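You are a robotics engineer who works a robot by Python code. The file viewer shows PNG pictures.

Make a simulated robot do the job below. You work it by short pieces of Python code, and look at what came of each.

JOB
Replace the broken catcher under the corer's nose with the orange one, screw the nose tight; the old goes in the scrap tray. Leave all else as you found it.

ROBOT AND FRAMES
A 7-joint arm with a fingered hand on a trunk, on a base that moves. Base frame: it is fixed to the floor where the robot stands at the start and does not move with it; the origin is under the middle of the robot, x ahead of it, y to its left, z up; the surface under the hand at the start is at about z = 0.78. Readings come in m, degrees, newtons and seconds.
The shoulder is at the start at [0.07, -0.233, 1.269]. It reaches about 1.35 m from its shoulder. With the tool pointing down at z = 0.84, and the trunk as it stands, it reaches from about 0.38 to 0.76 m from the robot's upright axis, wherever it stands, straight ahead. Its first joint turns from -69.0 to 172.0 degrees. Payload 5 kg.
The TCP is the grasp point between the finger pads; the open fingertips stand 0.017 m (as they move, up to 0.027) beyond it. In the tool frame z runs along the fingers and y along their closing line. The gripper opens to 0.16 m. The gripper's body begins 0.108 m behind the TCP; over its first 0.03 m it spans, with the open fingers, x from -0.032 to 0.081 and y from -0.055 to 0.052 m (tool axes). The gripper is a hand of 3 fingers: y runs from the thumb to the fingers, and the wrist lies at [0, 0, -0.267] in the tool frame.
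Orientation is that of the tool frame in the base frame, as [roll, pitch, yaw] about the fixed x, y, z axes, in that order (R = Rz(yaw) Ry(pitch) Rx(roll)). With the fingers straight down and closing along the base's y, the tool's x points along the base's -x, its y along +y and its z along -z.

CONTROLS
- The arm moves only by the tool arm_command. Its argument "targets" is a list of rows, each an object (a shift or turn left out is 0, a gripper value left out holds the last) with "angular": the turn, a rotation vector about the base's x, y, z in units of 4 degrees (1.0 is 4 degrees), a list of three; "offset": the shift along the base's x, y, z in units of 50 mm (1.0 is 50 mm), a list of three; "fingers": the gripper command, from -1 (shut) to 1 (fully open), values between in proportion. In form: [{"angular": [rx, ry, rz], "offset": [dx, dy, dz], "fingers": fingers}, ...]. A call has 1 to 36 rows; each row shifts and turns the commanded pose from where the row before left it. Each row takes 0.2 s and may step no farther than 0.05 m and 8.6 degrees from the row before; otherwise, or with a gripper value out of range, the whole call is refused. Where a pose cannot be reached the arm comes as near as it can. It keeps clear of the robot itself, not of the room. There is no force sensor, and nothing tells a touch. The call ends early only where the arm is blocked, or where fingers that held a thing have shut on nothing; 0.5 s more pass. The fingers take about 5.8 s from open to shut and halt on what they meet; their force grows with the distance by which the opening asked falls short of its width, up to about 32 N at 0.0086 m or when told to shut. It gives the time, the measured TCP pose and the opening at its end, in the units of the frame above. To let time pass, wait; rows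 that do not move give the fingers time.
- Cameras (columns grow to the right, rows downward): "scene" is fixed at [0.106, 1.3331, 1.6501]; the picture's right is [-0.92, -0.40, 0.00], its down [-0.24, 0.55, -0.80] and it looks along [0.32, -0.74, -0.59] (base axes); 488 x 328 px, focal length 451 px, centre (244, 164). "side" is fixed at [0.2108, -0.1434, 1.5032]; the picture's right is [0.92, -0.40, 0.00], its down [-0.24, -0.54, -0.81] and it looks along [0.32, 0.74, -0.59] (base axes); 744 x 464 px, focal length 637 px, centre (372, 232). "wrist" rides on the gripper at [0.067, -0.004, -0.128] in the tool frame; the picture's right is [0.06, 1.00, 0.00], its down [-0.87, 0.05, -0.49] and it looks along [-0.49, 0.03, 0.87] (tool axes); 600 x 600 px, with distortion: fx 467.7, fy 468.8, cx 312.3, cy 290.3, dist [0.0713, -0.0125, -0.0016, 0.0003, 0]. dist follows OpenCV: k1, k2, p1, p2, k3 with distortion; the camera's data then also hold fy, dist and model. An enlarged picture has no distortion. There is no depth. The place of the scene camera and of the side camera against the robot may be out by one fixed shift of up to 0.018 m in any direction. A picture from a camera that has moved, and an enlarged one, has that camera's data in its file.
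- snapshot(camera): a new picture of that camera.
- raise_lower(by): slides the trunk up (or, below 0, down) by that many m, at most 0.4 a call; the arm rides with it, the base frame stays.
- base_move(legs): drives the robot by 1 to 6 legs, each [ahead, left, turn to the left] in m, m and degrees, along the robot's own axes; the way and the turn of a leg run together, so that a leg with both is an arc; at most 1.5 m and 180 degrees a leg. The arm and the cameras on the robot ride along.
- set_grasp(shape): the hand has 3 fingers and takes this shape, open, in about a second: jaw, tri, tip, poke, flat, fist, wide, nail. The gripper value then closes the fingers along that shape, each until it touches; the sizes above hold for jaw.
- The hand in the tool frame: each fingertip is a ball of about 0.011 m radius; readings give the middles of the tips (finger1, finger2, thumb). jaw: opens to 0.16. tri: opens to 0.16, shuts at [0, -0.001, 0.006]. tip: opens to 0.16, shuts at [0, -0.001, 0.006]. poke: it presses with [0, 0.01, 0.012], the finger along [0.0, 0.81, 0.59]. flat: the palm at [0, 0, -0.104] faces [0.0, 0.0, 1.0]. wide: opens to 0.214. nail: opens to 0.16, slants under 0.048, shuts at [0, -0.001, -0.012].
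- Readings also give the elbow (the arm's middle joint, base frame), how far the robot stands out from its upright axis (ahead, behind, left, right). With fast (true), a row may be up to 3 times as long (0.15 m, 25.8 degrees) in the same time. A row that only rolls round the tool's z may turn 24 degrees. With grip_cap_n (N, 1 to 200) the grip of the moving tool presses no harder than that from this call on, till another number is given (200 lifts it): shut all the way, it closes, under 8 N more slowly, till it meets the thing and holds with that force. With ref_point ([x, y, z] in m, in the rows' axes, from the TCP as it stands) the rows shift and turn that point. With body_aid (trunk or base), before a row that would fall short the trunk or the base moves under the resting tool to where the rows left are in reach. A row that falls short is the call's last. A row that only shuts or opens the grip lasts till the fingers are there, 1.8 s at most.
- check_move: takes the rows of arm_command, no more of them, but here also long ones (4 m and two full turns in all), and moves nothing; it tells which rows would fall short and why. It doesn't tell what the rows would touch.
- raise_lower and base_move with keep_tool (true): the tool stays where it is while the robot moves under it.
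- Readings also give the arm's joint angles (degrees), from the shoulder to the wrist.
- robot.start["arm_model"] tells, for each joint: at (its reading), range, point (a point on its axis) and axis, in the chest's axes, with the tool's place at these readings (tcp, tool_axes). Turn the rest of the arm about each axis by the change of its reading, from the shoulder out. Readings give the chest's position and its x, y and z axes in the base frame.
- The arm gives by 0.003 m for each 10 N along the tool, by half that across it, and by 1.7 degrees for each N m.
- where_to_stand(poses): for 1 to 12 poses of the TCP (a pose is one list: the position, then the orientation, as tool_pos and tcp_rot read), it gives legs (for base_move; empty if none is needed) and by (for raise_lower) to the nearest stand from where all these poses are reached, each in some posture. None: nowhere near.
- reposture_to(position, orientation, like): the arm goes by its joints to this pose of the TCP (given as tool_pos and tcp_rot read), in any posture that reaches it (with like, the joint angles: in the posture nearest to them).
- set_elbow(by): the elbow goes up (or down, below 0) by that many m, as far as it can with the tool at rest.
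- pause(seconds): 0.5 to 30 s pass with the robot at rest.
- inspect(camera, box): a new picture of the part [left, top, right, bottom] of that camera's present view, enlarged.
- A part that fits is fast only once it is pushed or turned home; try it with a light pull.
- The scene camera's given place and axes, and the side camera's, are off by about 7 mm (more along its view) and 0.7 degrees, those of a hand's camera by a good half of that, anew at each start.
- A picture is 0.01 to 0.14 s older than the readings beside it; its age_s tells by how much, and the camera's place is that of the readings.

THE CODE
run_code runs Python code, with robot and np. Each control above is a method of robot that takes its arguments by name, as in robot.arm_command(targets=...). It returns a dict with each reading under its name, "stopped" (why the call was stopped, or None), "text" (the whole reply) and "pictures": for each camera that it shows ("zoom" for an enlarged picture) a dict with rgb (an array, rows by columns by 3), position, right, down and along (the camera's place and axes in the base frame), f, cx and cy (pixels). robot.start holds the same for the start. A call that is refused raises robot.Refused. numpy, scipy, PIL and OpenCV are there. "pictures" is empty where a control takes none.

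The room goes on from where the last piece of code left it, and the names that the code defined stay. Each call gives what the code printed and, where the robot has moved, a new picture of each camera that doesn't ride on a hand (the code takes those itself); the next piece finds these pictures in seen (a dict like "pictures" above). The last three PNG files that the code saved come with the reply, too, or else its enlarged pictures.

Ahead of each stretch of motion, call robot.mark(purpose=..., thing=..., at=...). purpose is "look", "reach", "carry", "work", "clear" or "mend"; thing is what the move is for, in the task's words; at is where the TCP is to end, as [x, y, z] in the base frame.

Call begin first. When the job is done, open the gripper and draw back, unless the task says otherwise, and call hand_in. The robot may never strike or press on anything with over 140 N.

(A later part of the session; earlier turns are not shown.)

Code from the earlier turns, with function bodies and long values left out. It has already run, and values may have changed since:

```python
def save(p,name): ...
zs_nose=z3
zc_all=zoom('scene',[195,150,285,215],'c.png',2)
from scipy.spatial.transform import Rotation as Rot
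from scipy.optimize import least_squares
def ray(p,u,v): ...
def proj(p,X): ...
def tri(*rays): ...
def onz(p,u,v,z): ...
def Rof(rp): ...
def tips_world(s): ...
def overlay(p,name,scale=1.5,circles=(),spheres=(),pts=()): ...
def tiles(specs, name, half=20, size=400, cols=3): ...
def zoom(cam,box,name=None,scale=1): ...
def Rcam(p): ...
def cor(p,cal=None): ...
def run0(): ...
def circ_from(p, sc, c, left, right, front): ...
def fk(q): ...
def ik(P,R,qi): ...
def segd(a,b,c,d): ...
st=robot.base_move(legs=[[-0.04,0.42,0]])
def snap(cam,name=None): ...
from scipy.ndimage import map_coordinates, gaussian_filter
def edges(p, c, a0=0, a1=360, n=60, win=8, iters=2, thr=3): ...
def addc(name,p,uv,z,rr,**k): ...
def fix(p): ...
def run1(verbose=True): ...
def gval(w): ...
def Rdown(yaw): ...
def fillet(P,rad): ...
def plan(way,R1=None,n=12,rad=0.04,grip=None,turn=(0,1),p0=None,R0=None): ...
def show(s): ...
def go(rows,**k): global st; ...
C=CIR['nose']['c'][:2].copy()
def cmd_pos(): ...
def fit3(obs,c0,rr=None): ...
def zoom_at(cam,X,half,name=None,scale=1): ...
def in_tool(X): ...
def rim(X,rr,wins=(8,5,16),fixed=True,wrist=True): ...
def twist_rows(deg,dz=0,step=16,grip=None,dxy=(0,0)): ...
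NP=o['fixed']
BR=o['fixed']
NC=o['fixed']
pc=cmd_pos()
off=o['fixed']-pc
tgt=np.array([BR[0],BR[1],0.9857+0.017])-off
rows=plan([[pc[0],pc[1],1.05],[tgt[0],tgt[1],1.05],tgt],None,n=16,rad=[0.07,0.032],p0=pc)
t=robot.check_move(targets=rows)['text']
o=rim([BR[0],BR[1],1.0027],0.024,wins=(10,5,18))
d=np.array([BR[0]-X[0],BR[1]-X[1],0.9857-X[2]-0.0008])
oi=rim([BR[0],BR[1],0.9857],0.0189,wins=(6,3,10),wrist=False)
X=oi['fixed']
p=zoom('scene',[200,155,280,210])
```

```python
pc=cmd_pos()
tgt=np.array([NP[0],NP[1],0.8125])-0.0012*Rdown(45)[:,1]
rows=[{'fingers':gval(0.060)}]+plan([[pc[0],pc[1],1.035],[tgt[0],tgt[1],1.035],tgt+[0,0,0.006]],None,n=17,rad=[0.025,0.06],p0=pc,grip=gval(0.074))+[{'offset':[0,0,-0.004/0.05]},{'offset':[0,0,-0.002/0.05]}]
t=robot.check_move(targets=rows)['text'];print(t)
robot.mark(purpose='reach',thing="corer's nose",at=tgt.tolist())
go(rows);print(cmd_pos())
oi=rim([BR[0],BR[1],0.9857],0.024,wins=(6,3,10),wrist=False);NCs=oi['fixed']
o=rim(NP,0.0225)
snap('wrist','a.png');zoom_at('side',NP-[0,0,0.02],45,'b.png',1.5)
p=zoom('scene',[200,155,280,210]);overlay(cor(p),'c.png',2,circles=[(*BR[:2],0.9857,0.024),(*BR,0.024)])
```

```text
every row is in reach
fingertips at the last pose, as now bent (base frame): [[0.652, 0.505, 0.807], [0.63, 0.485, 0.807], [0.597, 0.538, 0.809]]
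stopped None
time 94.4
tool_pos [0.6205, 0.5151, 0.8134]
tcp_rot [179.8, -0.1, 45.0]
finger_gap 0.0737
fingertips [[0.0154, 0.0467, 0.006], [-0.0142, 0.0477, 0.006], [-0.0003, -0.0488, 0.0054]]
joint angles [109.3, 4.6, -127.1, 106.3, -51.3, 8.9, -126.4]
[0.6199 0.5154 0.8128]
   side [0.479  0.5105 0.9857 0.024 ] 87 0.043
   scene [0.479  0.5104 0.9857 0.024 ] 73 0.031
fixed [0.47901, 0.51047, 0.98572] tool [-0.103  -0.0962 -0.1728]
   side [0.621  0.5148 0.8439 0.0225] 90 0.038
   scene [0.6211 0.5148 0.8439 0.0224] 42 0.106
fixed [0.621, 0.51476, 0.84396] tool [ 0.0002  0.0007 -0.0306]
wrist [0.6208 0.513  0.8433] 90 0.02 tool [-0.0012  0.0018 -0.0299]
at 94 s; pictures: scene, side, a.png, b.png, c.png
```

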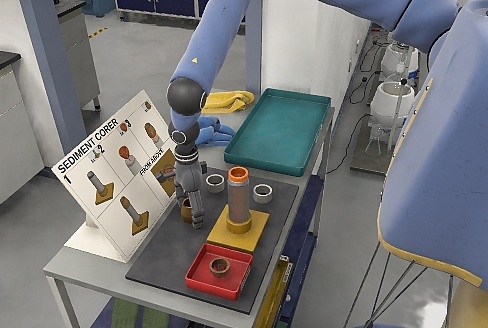

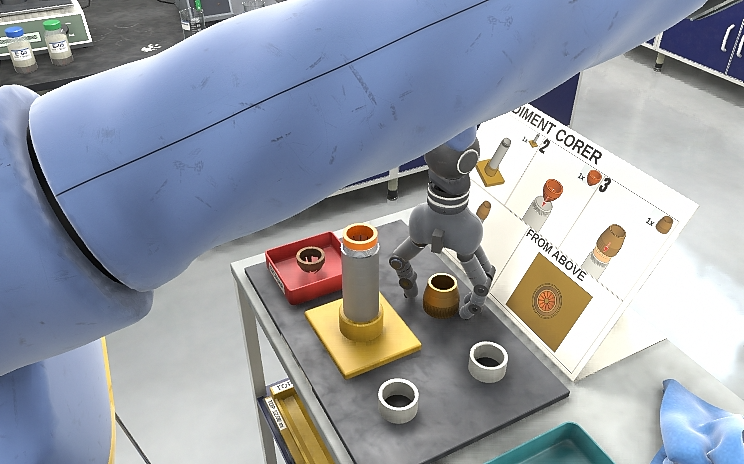

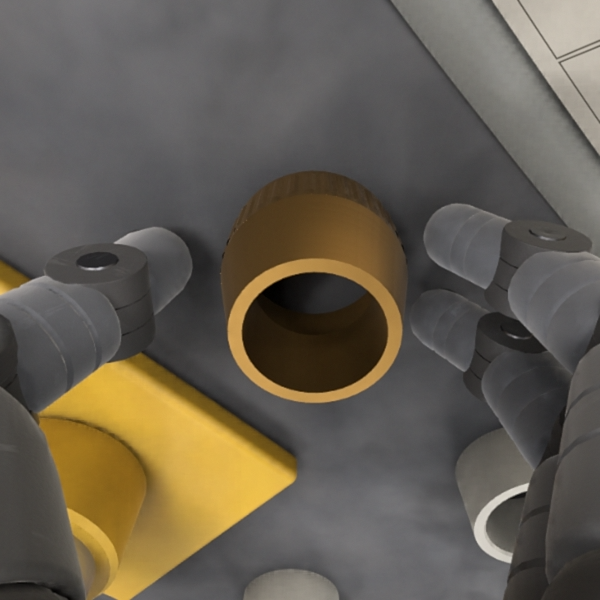

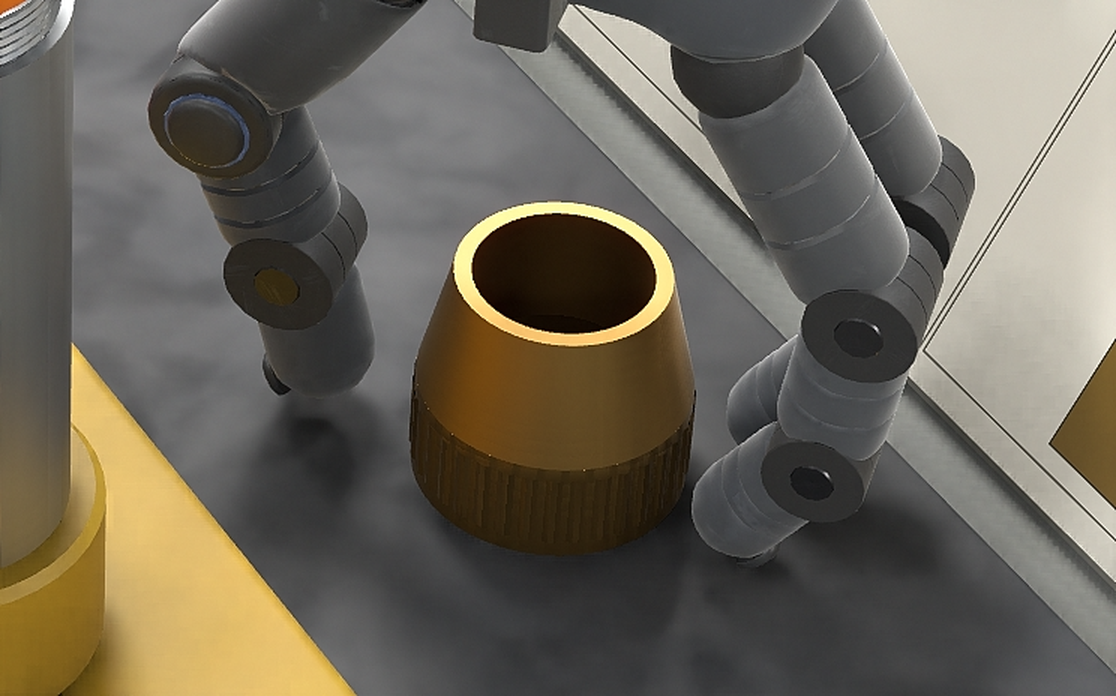

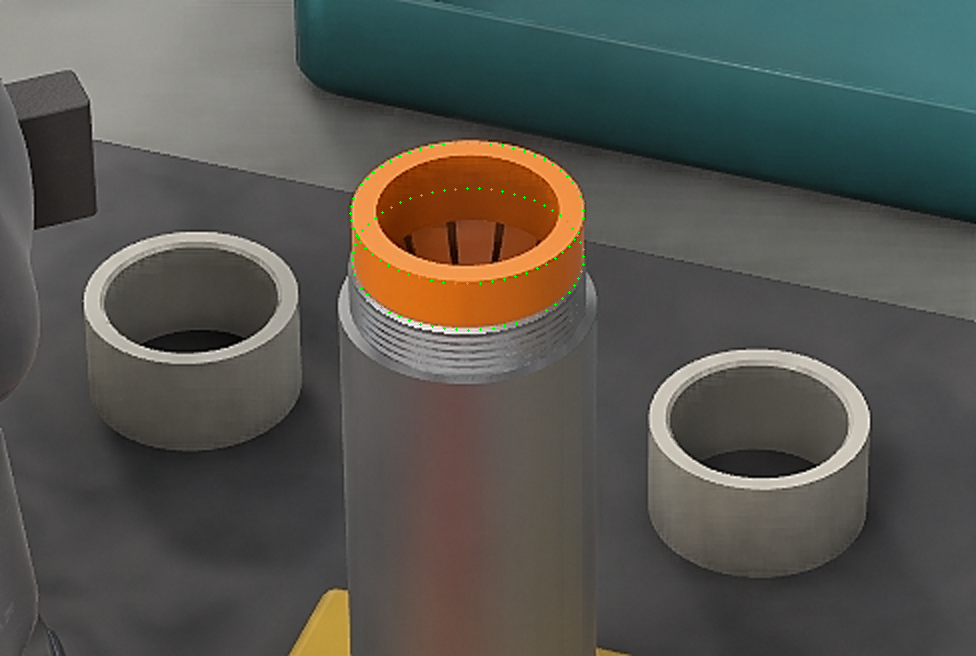

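```python
robot.mark(purpose='reach',thing="corer's nose",at=[0.620,0.5153,0.812])
go([{'offset':[0,-0.0002/0.05,-0.0009/0.05],'fingers':gval(0.064)},{'fingers':-1}],grip_cap_n=22)
o=rim(NP,0.0225)
if 0.047<st['finger_gap']<0.054:
    pc=cmd_pos();tgt=np.array([BR[0],BR[1],1.014])-0.0012*Rdown(96)[:,1]
    rows=plan([[pc[0],pc[1],1.047],[tgt[0],tgt[1],1.047],tgt],Rdown(96),n=19,rad=[0.06,0.028],turn=(0.35,0.92),p0=pc)
    t=robot.check_move(targets=rows)['text'];print(t)
    if t.startswith('every'):
        robot.mark(purpose='carry',thing="corer's nose",at=[float(tgt[0]),float(tgt[1]),0.99])
        go(rows);print(cmd_pos())
        o=rim([BR[0],BR[1],1.046],0.0225,wins=(10,5,18))
ws=snap('wrist','a.png');ps=zoom('side',[320,175,400,262],'b.png',1.5);pcn=zoom('scene',[200,140,280,195],'c.png',2)
```

```text
stopped None
time 95.7
tool_pos [0.6203, 0.5157, 0.8129]
tcp_rot [179.8, -0.1, 45.0]
finger_gap 0.0509
fingertips [[0.0149, 0.0347, 0.0056], [-0.0149, 0.0351, 0.006], [-0.0009, -0.0348, 0.0038]]
joint angles [109.2, 4.6, -127.2, 106.2, -51.2, 8.9, -126.5]
   side [0.6211 0.5147 0.8439 0.0225] 89 0.043
   scene [0.6208 0.5146 0.8439 0.0226] 36 0.12
fixed [0.62101, 0.51471, 0.84397] tool [-0.0001  0.0013 -0.0311]
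wrist [0.6208 0.5147 0.8433] 90 0.018 tool [-0.0003  0.0011 -0.0304]
every row is in reach
fingertips at the last pose, as now bent (base frame): [[0.511, 0.529, 1.008], [0.514, 0.499, 1.008], [0.443, 0.507, 1.01]]
stopped None
time 100.0
tool_pos [0.4782, 0.512, 1.0141]
tcp_rot [-180.0, -0.1, 96.1]
finger_gap 0.0503
fingertips [[0.0149, 0.0347, 0.0056], [-0.0146, 0.036, 0.0065], [-0.0009, -0.0348, 0.0038]]
joint angles [129.5, 7.8, -117.2, 126.4, -50.7, 19.9, -160.0]
[0.4777 0.5107 1.0142]
   side [0.4794 0.5102 1.046  0.0207] 44 0.261
   scene [0.4797 0.5108 1.046  0.0206] 59 0.274
fixed [0.47821, 0.51155, 1.0454] tool [-0.0004 -0.     -0.0313]
wrist [0.4804 0.5103 1.0437] 86 0.153 tool [-0.0019  0.002  -0.0296]
at 100 s; pictures: scene, side, a.png, b.png, c.png
```

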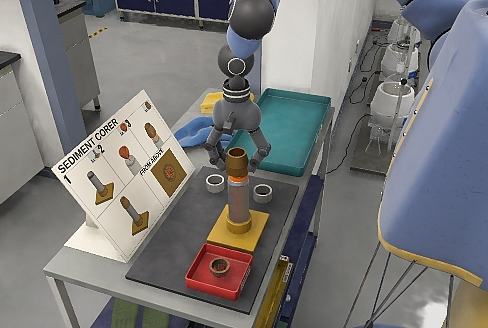

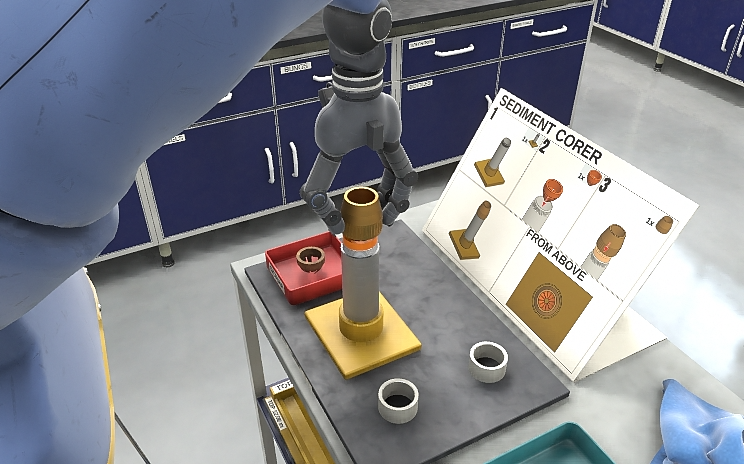

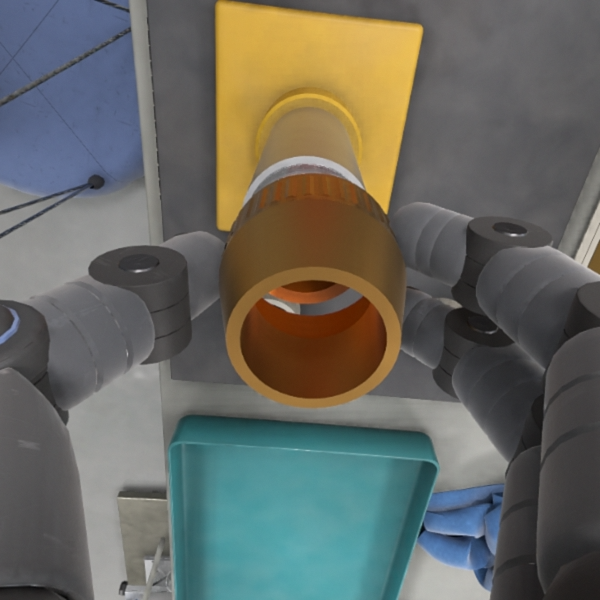

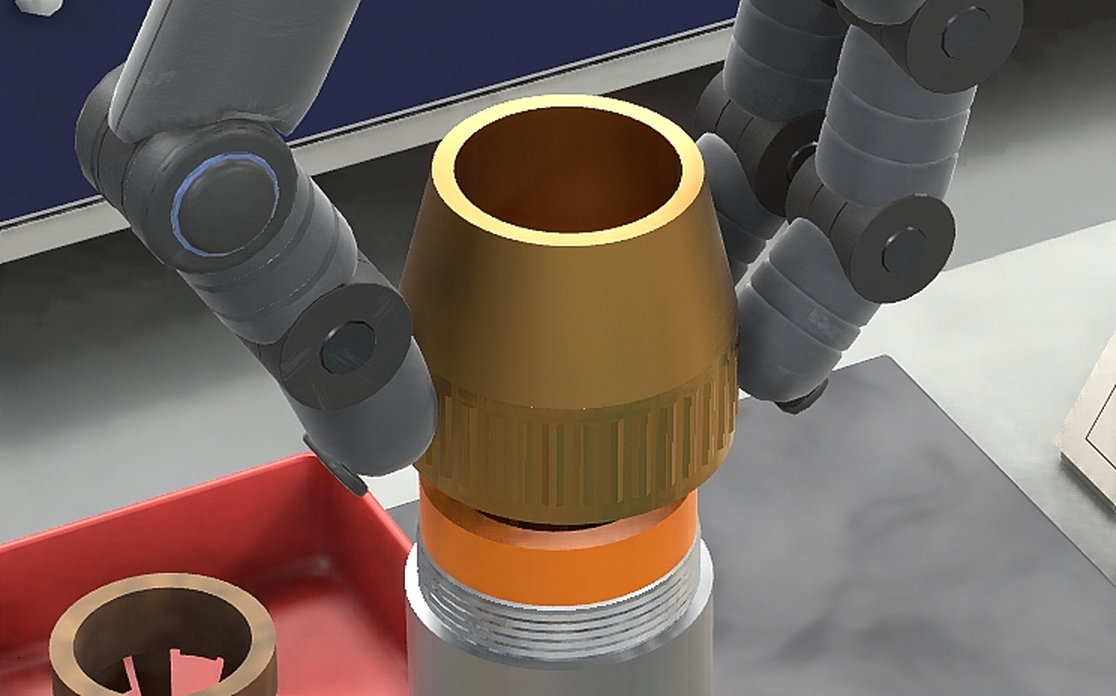

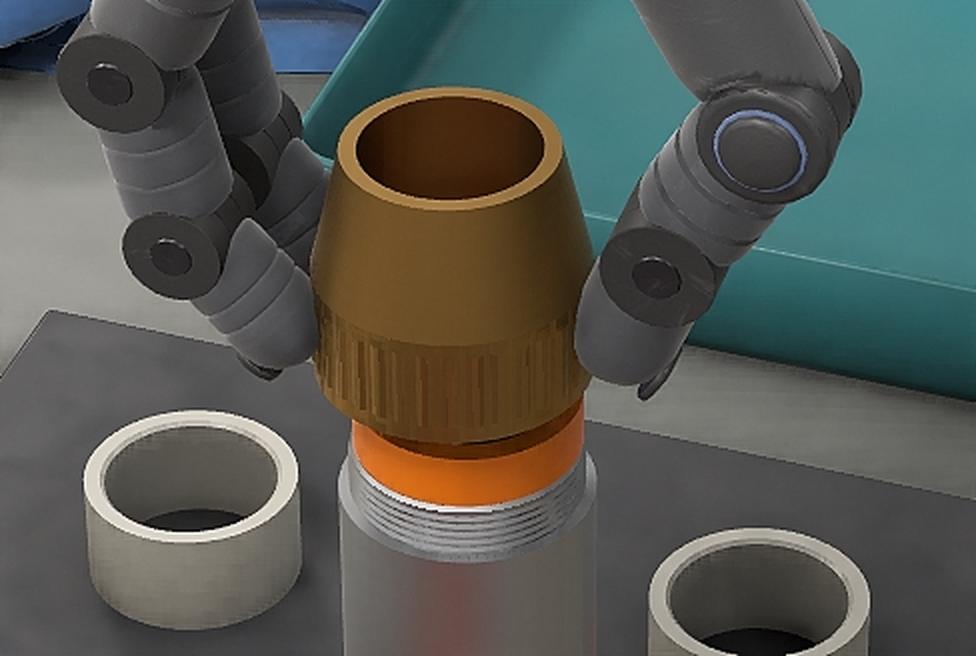

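```python
def ringpts(x,h,rr,a):
    R=Rot.from_rotvec([x[3],x[4],0]).as_matrix()
    return x[:3]+np.stack([rr*np.cos(a),rr*np.sin(a),h+0*a],1)@R.T
def pose5(pics,x0,name=None):
    x=np.array(x0,float)
    ims=[np.stack([gaussian_filter(np.asarray(p['rgb']).astype(float)[...,k],1.0) for k in range(3)],-1) for p in pics]
    for w in (4,2.5,2):
        M=[]
        for p,im in zip(pics,ims):
            q=cor(p);az=np.arctan2(*(q['position']-x[:3])[[1,0]])
            for h,rr,a in ((0,0.0225,np.linspace(0,6.28,60)),(0,0.0189,np.linspace(0,6.28,60)),(-0.052,0.029,az+np.linspace(-1.15,1.15,60))):
                P=proj(q,ringpts(x,h,rr,a));Tn=proj(q,ringpts(x,h,rr,a+0.01))-P;N=np.stack([-Tn[:,1],Tn[:,0]],1);N/=np.linalg.norm(N,axis=1)[:,None]
                ww=w*(1.6 if h else 1)*(0.7 if p['cam']=='scene' else 1);ts=np.arange(-ww,ww+.01,0.2);keep=[];E=[]
                for j,(P_,N_) in enumerate(zip(P,N)):
                    xy=P_+ts[:,None]*N_;v=np.stack([map_coordinates(im[...,k],[xy[:,1]-0.5,xy[:,0]-0.5],order=1) for k in range(3)],-1)
                    g=gaussian_filter(np.linalg.norm(np.gradient(v,0.2,axis=0),axis=1),2);i=np.argmax(g)
                    if g[i]>3 and 0<i<len(ts)-1: keep.append(j);E.append(xy[i])
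                if keep: M.append((q,h,rr,a[keep],np.array(E),N[keep]))
        s=least_squares(lambda x:np.concatenate([((proj(q,ringpts(x,h,rr,a))-E)*N).sum(1) for q,h,rr,a,E,N in M]),x,loss='cauchy',f_scale=0.4,x_scale=[.001]*3+[.02]*2);x=s.x
    bot=ringpts(x,-0.052,0,np.zeros(1))[0]
    print('top',x[:3],'tilt deg',np.degrees(x[3:]),'bottom',bot,'med res',np.median(np.abs(s.fun)),[len(m[3]) for m in M])
    if name:
        for p,n in zip(pics,name): overlay(cor(p),n,1.5 if p['cam']=='side' else 2,pts=np.vstack([proj(cor(p),ringpts(x,h,rr,np.linspace(0,6.28,70)))-0.5 for h,rr in ((0,.0225),(-.028,.029),(-.052,.029))]))
    return x,bot
pose5([zs_nose,zc_all],[*C,1.0136,0,0])
X=tri(ray(cor(ps),568/1.5,170/1.5),ray(cor(pcn),225,74))[0]
x,bot=pose5([ps,pcn],[*X,0,0.015],['a.png','b.png']);print(bot-BR)
```

```text
top [0.479  0.5111 1.0136] tilt deg [0.0623 0.0359] bottom [0.479  0.5111 0.9616] med res 0.19643772317181352 [60, 60, 60, 59, 60, 59]
top [0.4819 0.5109 1.0455] tilt deg [1.1151 0.7507] bottom [0.4812 0.5119 0.9935] med res 0.18465189631389212 [60, 60, 51, 60, 60, 54]
[0.0021 0.0009 0.0198]
at 100 s; pictures: a.png, b.png
```

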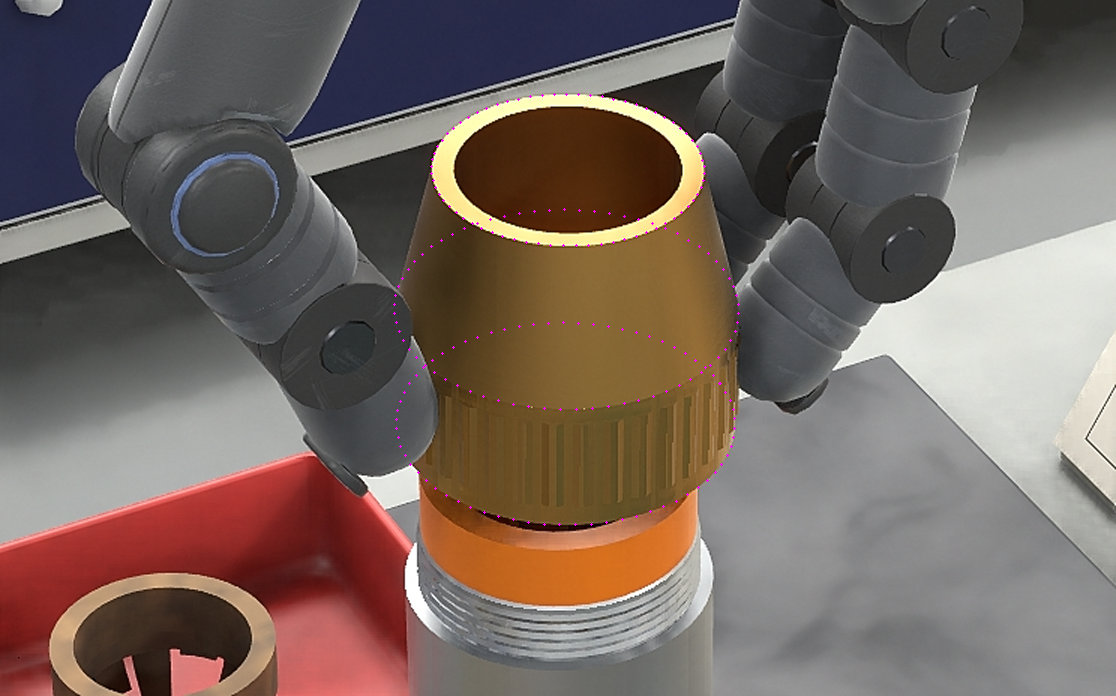

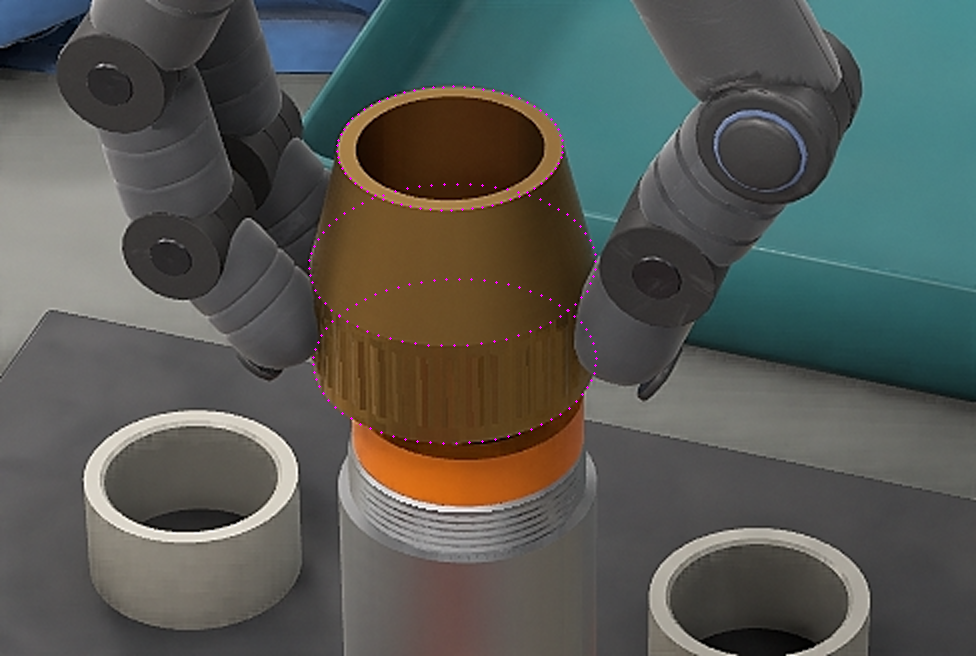

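```python
d=np.array([BR[0]-bot[0],BR[1]-0.0002-bot[1],-0.006]);rv=-np.degrees(x[3:])+[0.06,0.04]
robot.mark(purpose='carry',thing="corer's nose",at=[0.476,0.511,0.99])
go([{'offset':(d*k/0.05).tolist(),'angular':[rv[0]*k/4,rv[1]*k/4,0]} for k in (0.3,0.4,0.3)],ref_point=(bot-np.array(st['tool_pos'])).tolist());print(cmd_pos())
def look_nose(top):
    global ps,pcn
    ps=zoom_at('side',np.array(top)-[0,0,0.035],42);pcn=zoom_at('scene',np.array(top)-[0,0,0.035],28)
    return pose5([ps,pcn],[*top,0,0],['a.png','b.png'])
x,bot=look_nose([BR[0],BR[1],1.0395]);print(bot-BR)
```

```text
stopped None
time 101.1
tool_pos [0.4753, 0.5105, 1.0078]
tcp_rot [179.4, 1.0, 96.1]
finger_gap 0.0503
fingertips [[0.0149, 0.0347, 0.0056], [-0.0146, 0.036, 0.0065], [-0.0009, -0.0348, 0.0038]]
joint angles [129.4, 6.7, -117.3, 126.8, -51.2, 19.2, -159.1]
[0.4754 0.51   1.0081]
top [0.4772 0.5103 1.0405] tilt deg [ 0.2448 -0.0989] bottom [0.4773 0.5105 0.9885] med res 0.18532607657497469 [60, 60, 60, 60, 60, 60]
[-0.0018 -0.0004  0.0147]
at 101 s; pictures: scene, side, a.png, b.png
```

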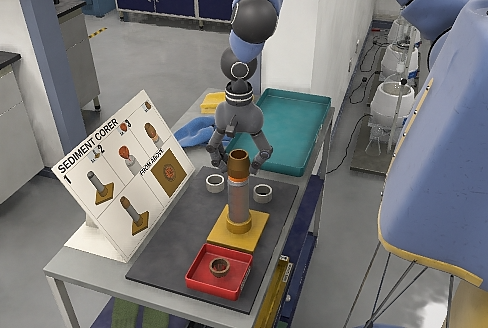

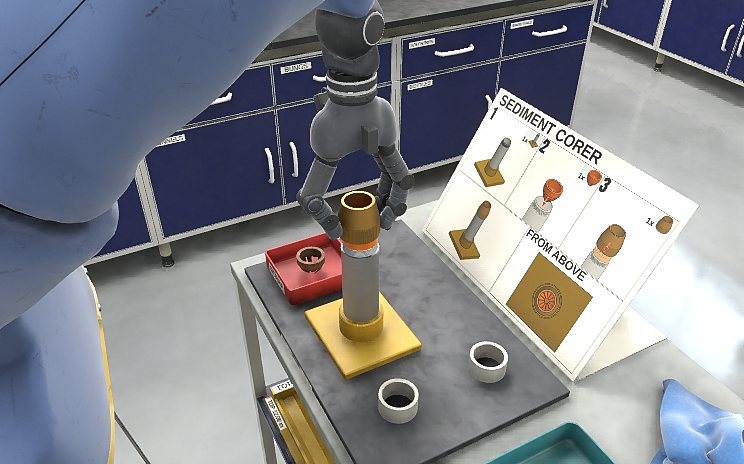

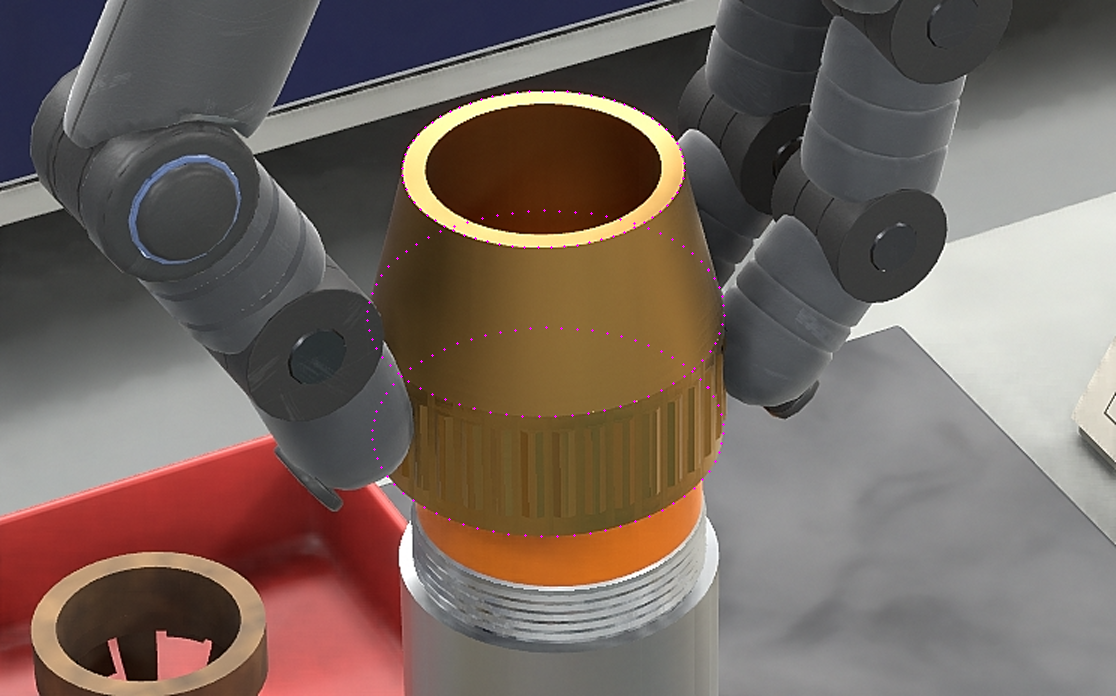

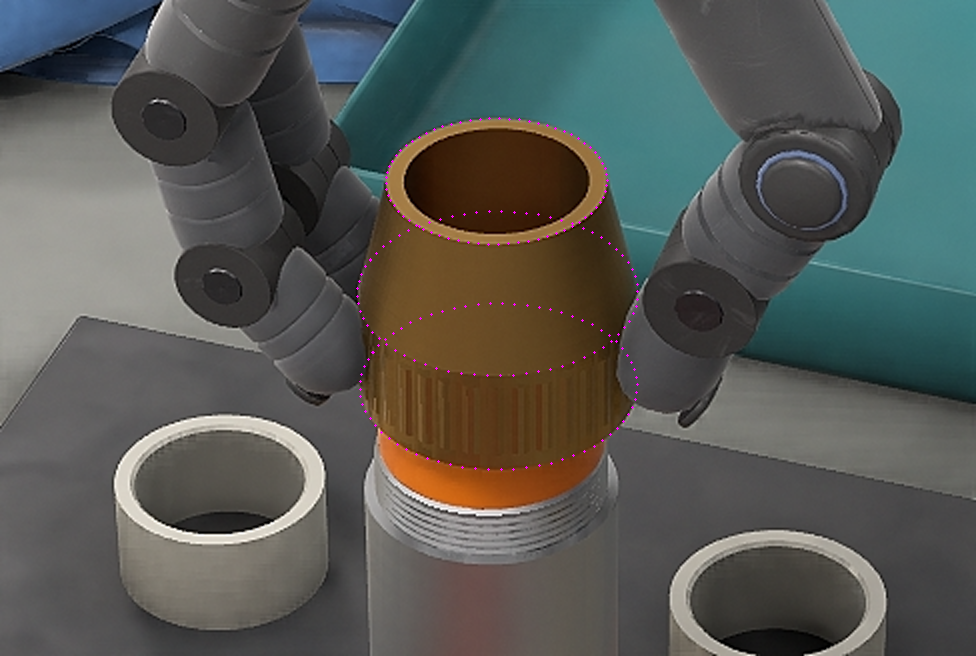

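```python
robot.mark(purpose='carry',thing="corer's nose",at=[0.477,0.5105,0.99])
go([{'offset':(np.array(d)/0.05).tolist()} for d in ([0.0011,0.0002,-0.0007],[0.0002,0,-0.0015],[0,0,-0.002],[0,0,-0.002],[0,0,-0.0018])]);print(cmd_pos())
x,bot=look_nose([BR[0],BR[1],1.0325]);print(bot-BR)
```

```text
stopped None
time 102.6
tool_pos [0.4771, 0.5112, 1.002]
tcp_rot [179.6, 1.1, 96.1]
finger_gap 0.0499
fingertips [[0.0149, 0.0347, 0.0056], [-0.0147, 0.0353, 0.0064], [-0.0009, -0.0348, 0.0038]]
joint angles [128.7, 6.6, -117.7, 126.6, -51.2, 18.5, -159.3]
[0.4766 0.5102 1.0001]
top [0.4799 0.511  1.0325] tilt deg [-0.8781  0.2565] bottom [0.4796 0.5102 0.9805] med res 0.19314306897701444 [60, 60, 54, 60, 60, 49]
[ 0.0005 -0.0008  0.0067]
at 103 s; pictures: scene, side, a.png, b.png
```

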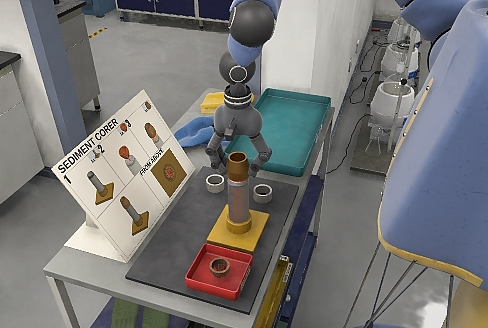

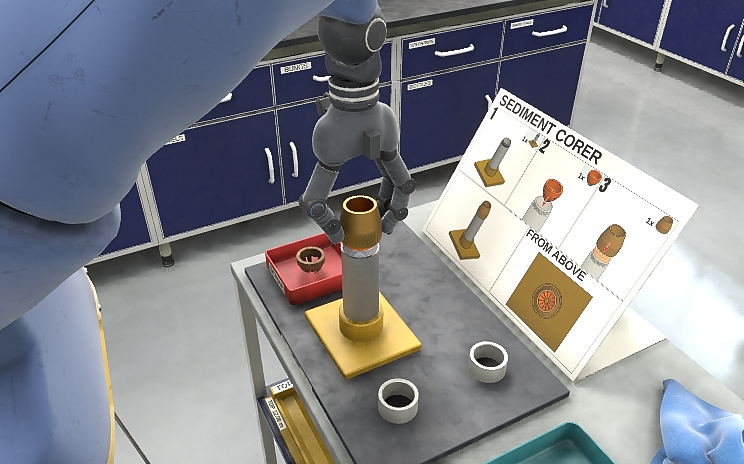

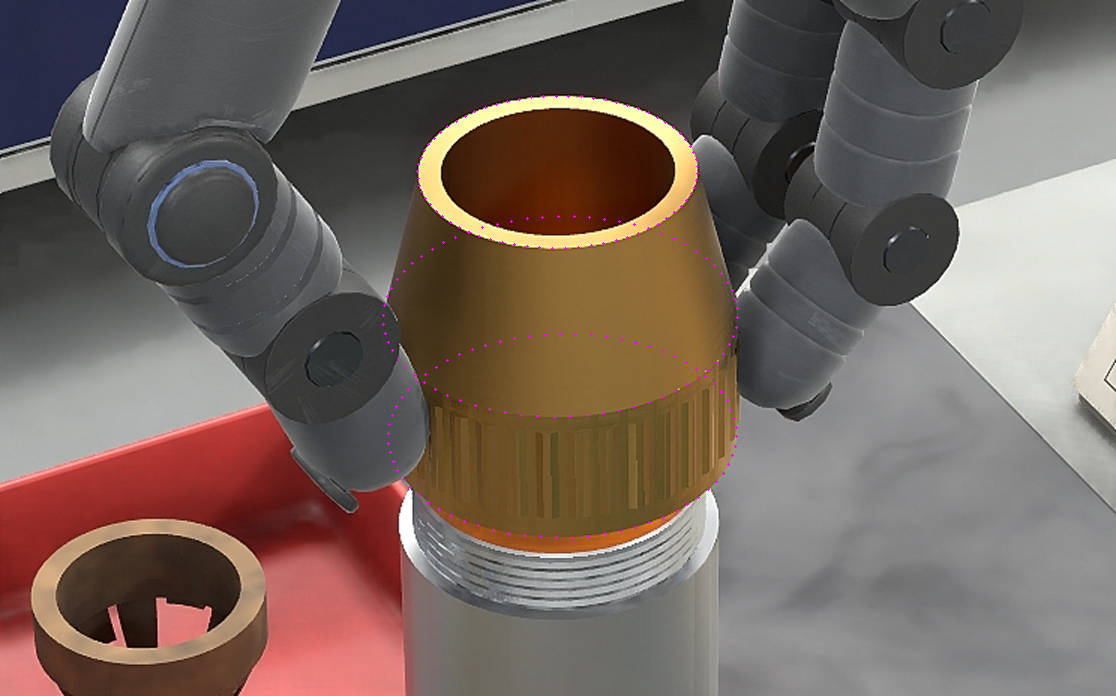

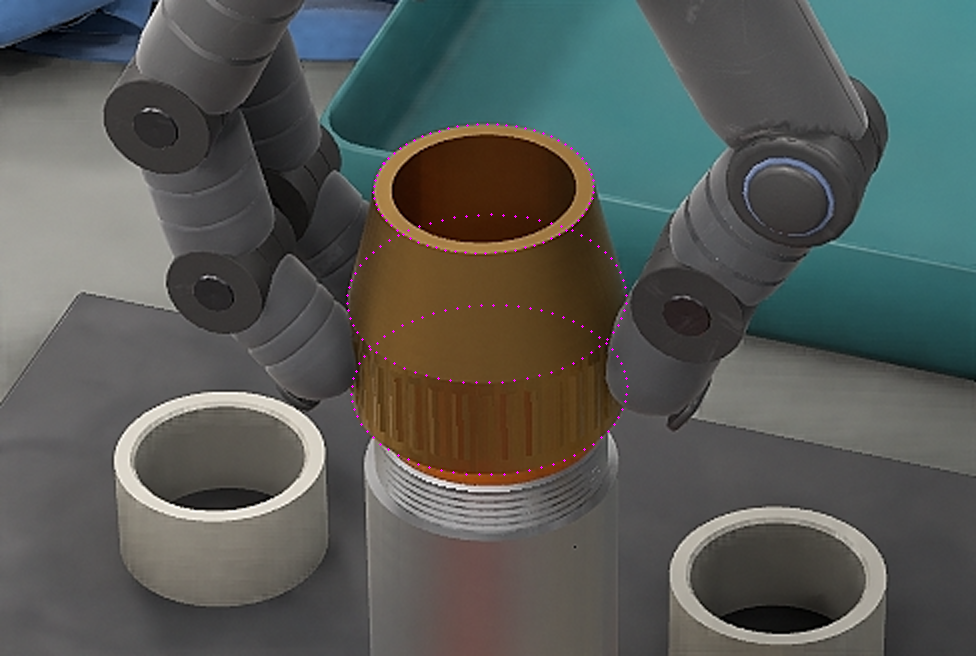

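```python
d=np.array([-0.0001,0.0004,-0.0122])
robot.mark(purpose='carry',thing="corer's nose",at=[0.477,0.5105,0.989])
go([{'offset':(d*k/0.05).tolist(),'angular':[0.9*j/4,0,0]} for k,j in ((.15,.4),(.25,.4),(.25,.2),(.2,0),(.15,0))],ref_point=(bot-np.array(st['tool_pos'])).tolist());print(cmd_pos())
x,bot=look_nose([BR[0],BR[1],1.0218]);print(bot-BR)
```

```text
stopped None
time 103.9
tool_pos [0.4766, 0.5114, 0.9904]
tcp_rot [179.3, 0.2, 96.1]
finger_gap 0.0497
fingertips [[0.0149, 0.0347, 0.0056], [-0.0147, 0.0353, 0.0064], [-0.0009, -0.0348, 0.0038]]
joint angles [127.6, 6.8, -118.2, 127.0, -50.7, 16.6, -159.4]
[0.4766 0.5104 0.9881]
top [0.4792 0.511  1.0216] tilt deg [0.0368 0.088 ] bottom [0.4791 0.511  0.9696] med res 0.19153266942211505 [60, 60, 56, 60, 60, 58]
[-0.      0.     -0.0041]
at 104 s; pictures: scene, side, a.png, b.png
```

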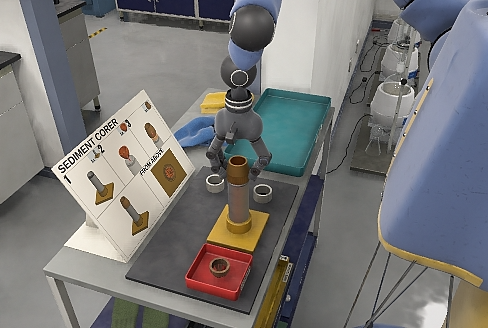

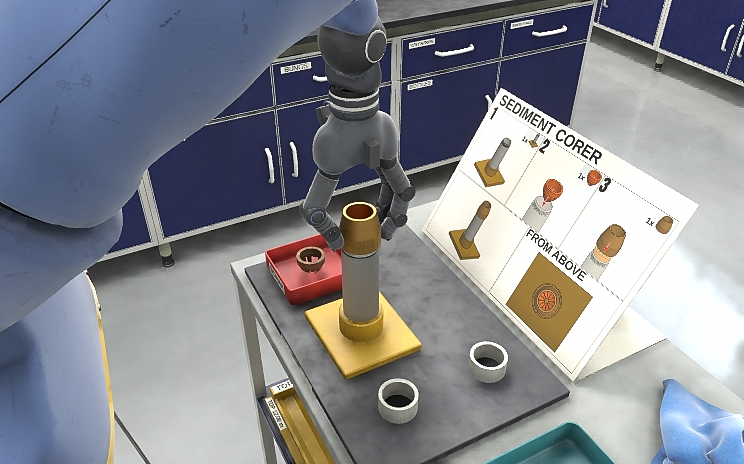

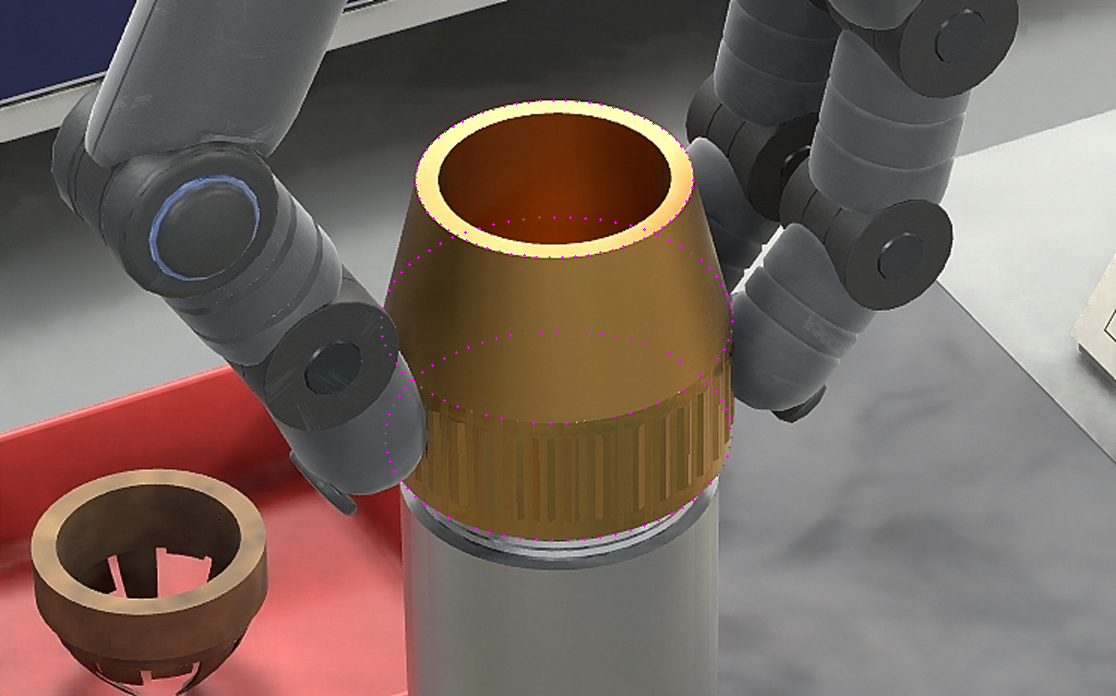

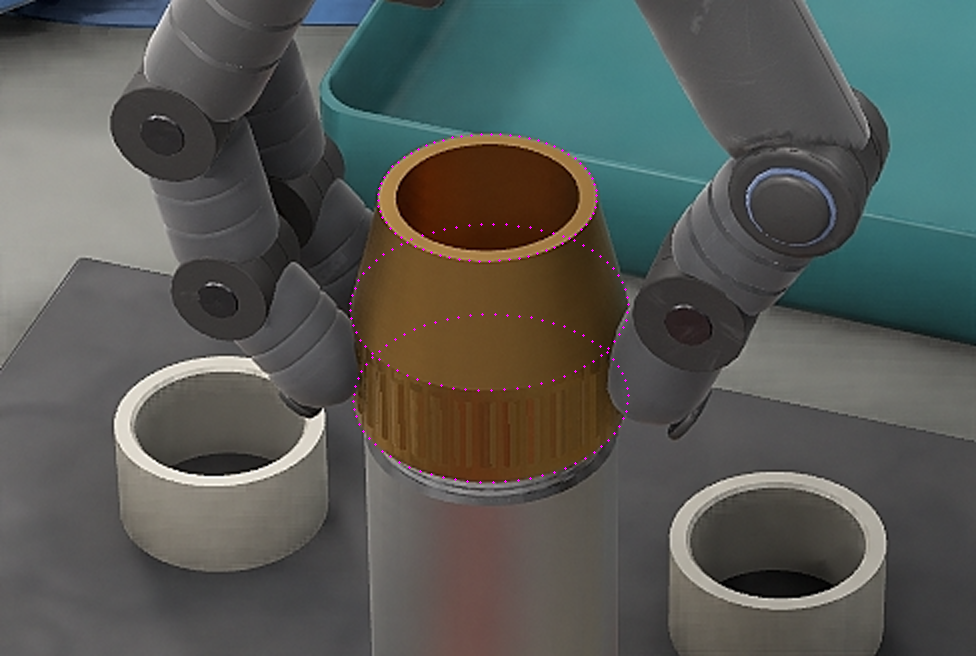

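```python
robot.mark(purpose='work',thing="corer's nose",at=[float(BR[0]),float(BR[1]),0.988])
rows=[{'angular':[0,0,-a/4],'offset':[0,0,-a/360*0.002/0.05]} for a in [3,6,8,8,8,12]+[16]*16+[9,4]]
try: go(rows,ref_point=[0.0021,0.0002,0])
except robot.Refused as e:
    print('refused',e);go(twist_rows(-295,-0.0016,step=8.5),ref_point=[0.0021,0.0002,0])
print(cmd_pos())
x,bot=look_nose([BR[0],BR[1],1.0202]);rim([BR[0],BR[1],1.0202],0.0225,wrist=False);snap('wrist','c.png');
```

```text
stopped None
time 108.9
tool_pos [0.4773, 0.509, 0.9881]
tcp_rot [179.3, -0.2, 142.0]
finger_gap 0.0495
fingertips [[0.0149, 0.0347, 0.0056], [-0.0147, 0.0353, 0.0064], [-0.0009, -0.0348, 0.0038]]
joint angles [112.3, 12.8, -102.3, 126.2, -71.0, 12.6, 151.3]
[0.4773 0.5088 0.9863]
top [0.4792 0.511  1.0199] tilt deg [0.0757 0.1551] bottom [0.4791 0.5111 0.9679] med res 0.18442798820504624 [30, 36, 42, 59, 60, 41]
   side [0.4792 0.5104 1.0202 0.0223] 44 0.075
   scene [0.479  0.5114 1.0202 0.0225] 74 0.035
fixed [0.4792, 0.51095, 1.01988] tool [-0.0002  0.0031 -0.0317]
at 109 s; pictures: scene, side, a.png, b.png, c.png
```

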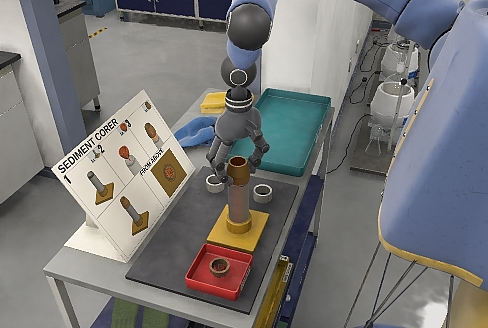

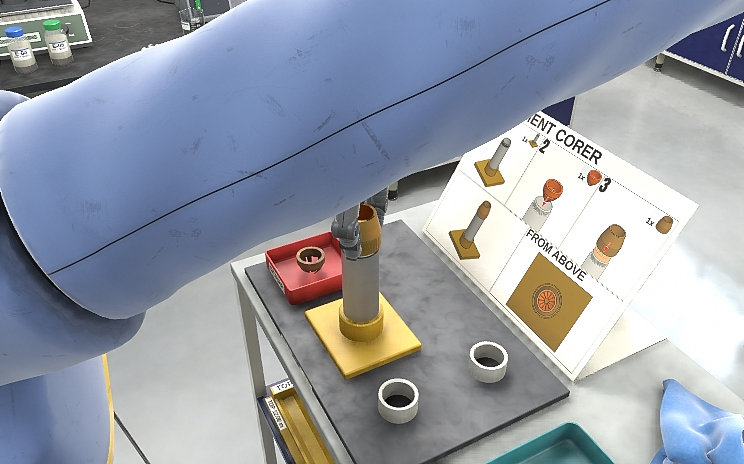

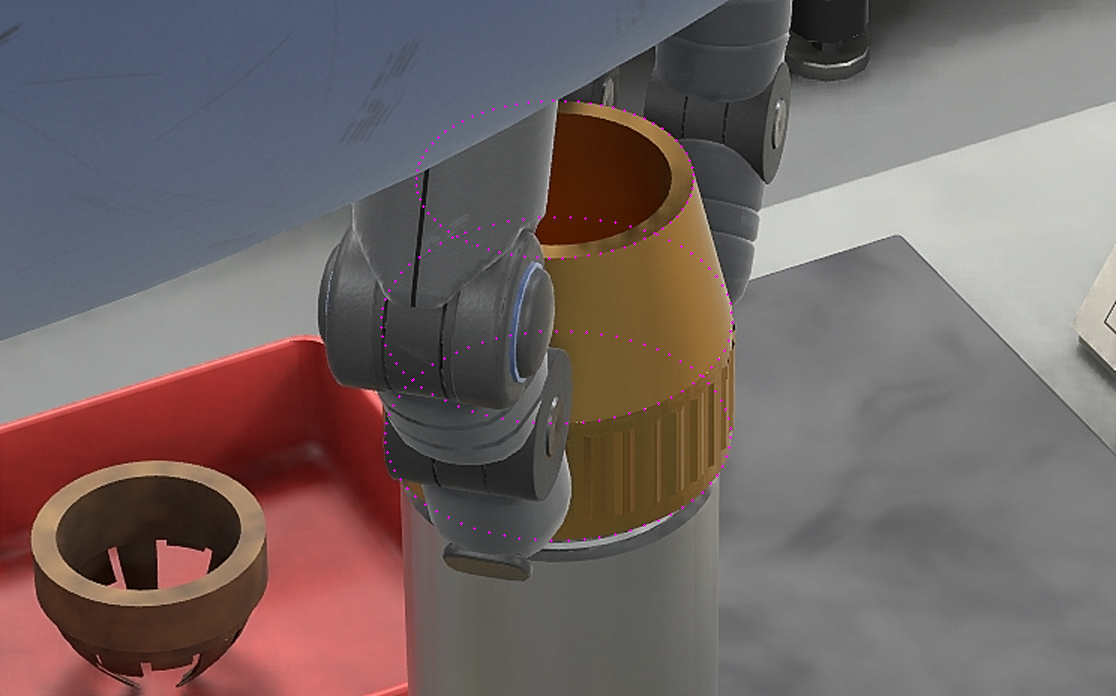

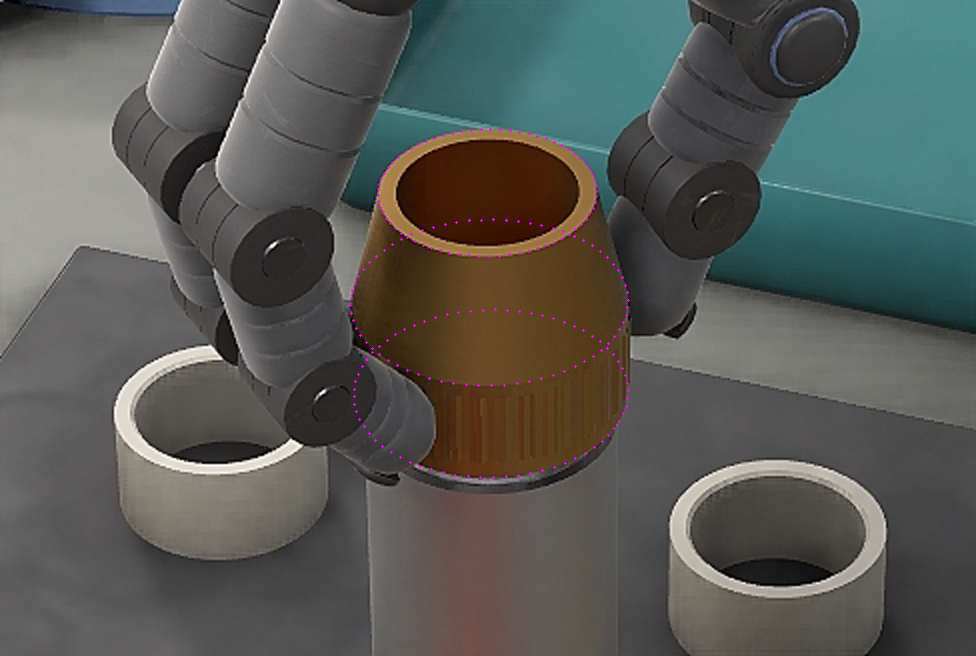

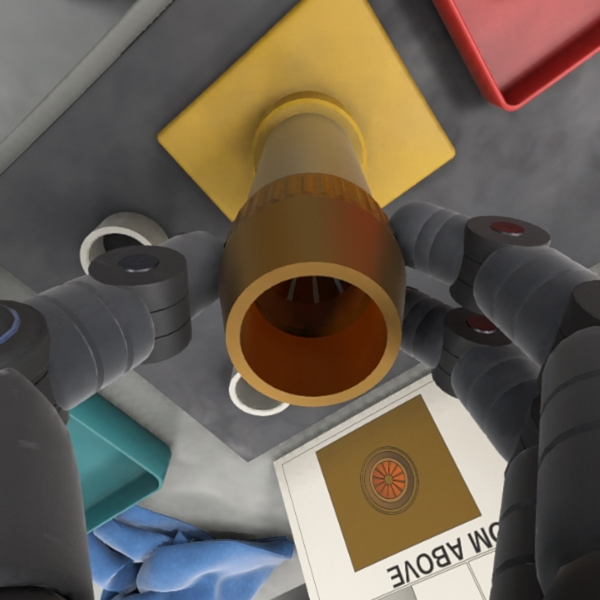

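```python
def nose_z(zg):
    p=zoom_at('scene',[BR[0],BR[1],zg],28);E,c,e=edges(p,[0.4792,0.51095,zg,0.0225],win=4,n=90);q=cor(p)
    s=least_squares(lambda z:np.linalg.norm(np.array([onz(q,u,v,z[0]) for u,v in E])[:,:2]-[0.4792,0.51095],axis=1)-0.0225,[zg],loss='cauchy',f_scale=0.0001,x_scale=0.001)
    print('nose top z',round(s.x[0],5),'expected',round(zg,5),len(E));return s.x[0]
zt=nose_z(1.0199)
pc=cmd_pos();rv=Rot.from_matrix(Rdown(142)@Rof(st['tcp_rot']).T).as_rotvec(degrees=True);print(rv)
for i in range(2):
    robot.mark(purpose='work',thing="corer's nose",at=[float(BR[0]),float(BR[1]),float(zt-0.036)])
    if i==0: back=[{'angular':[rv[0]/4,rv[1]/4,8/4]}]+twist_rows(308,zt-0.0342-pc[2],step=23,dxy=(0.4792-pc[0],0.5107-pc[1]))
    else: back=twist_rows(316,0,step=23)
    go([{'fingers':gval(0.070)}]+back+[{'fingers':-1}],grip_cap_n=200)
    if st['stopped'] or not 0.046<st['finger_gap']<0.053: break
    go(twist_rows(-316,-0.00176,step=18))
    z=nose_z(zt-0.00175)
    ok=abs(z-(zt-0.00175))<0.0003;zt=z
    if st['stopped'] or not ok: break
print(cmd_pos());snap('wrist','a.png');zoom('scene',[195,150,285,215],'b.png',2);
```

```text
nose top z 1.01988 expected 1.0199 74
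[-0.6747  0.2734  0.0012]
stopped None
time 115.3
tool_pos [0.4778, 0.5096, 0.9871]
tcp_rot [-179.7, 0.2, 98.0]
finger_gap 0.0493
fingertips [[0.0151, 0.0329, 0.0062], [-0.0145, 0.0331, 0.0055], [0.0002, -0.0367, 0.0041]]
joint angles [127.0, 6.9, -118.3, 126.3, -51.0, 17.4, -162.1]
stopped None
time 119.5
tool_pos [0.4791, 0.5101, 0.9849]
tcp_rot [179.9, 0.1, 141.6]
finger_gap 0.0479
fingertips [[0.0154, 0.0346, 0.0059], [-0.0145, 0.0331, 0.0055], [0.0002, -0.036, 0.0035]]
joint angles [112.0, 12.3, -102.6, 125.7, -71.4, 12.7, 151.5]
nose top z 1.01813 expected 1.01813 71
stopped None
time 126.0
tool_pos [0.4789, 0.5116, 0.9842]
tcp_rot [-179.9, 0.2, 97.8]
finger_gap 0.0483
fingertips [[0.0144, 0.0321, 0.0062], [-0.0152, 0.0306, 0.0059], [0.0001, -0.0379, 0.0043]]
joint angles [126.6, 7.0, -118.2, 126.2, -51.3, 17.0, -162.0]
stopped None
time 130.2
tool_pos [0.4794, 0.5103, 0.9835]
tcp_rot [179.9, 0.4, 141.5]
finger_gap 0.0477
fingertips [[0.0154, 0.0336, 0.0065], [-0.0154, 0.0322, 0.0056], [0.0002, -0.0361, 0.0038]]
joint angles [113.3, 11.7, -104.1, 125.6, -69.8, 13.0, 151.9]
nose top z 1.01645 expected 1.01638 76
[0.4786 0.5098 0.9829]
at 130 s; pictures: scene, side, a.png, b.png
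```

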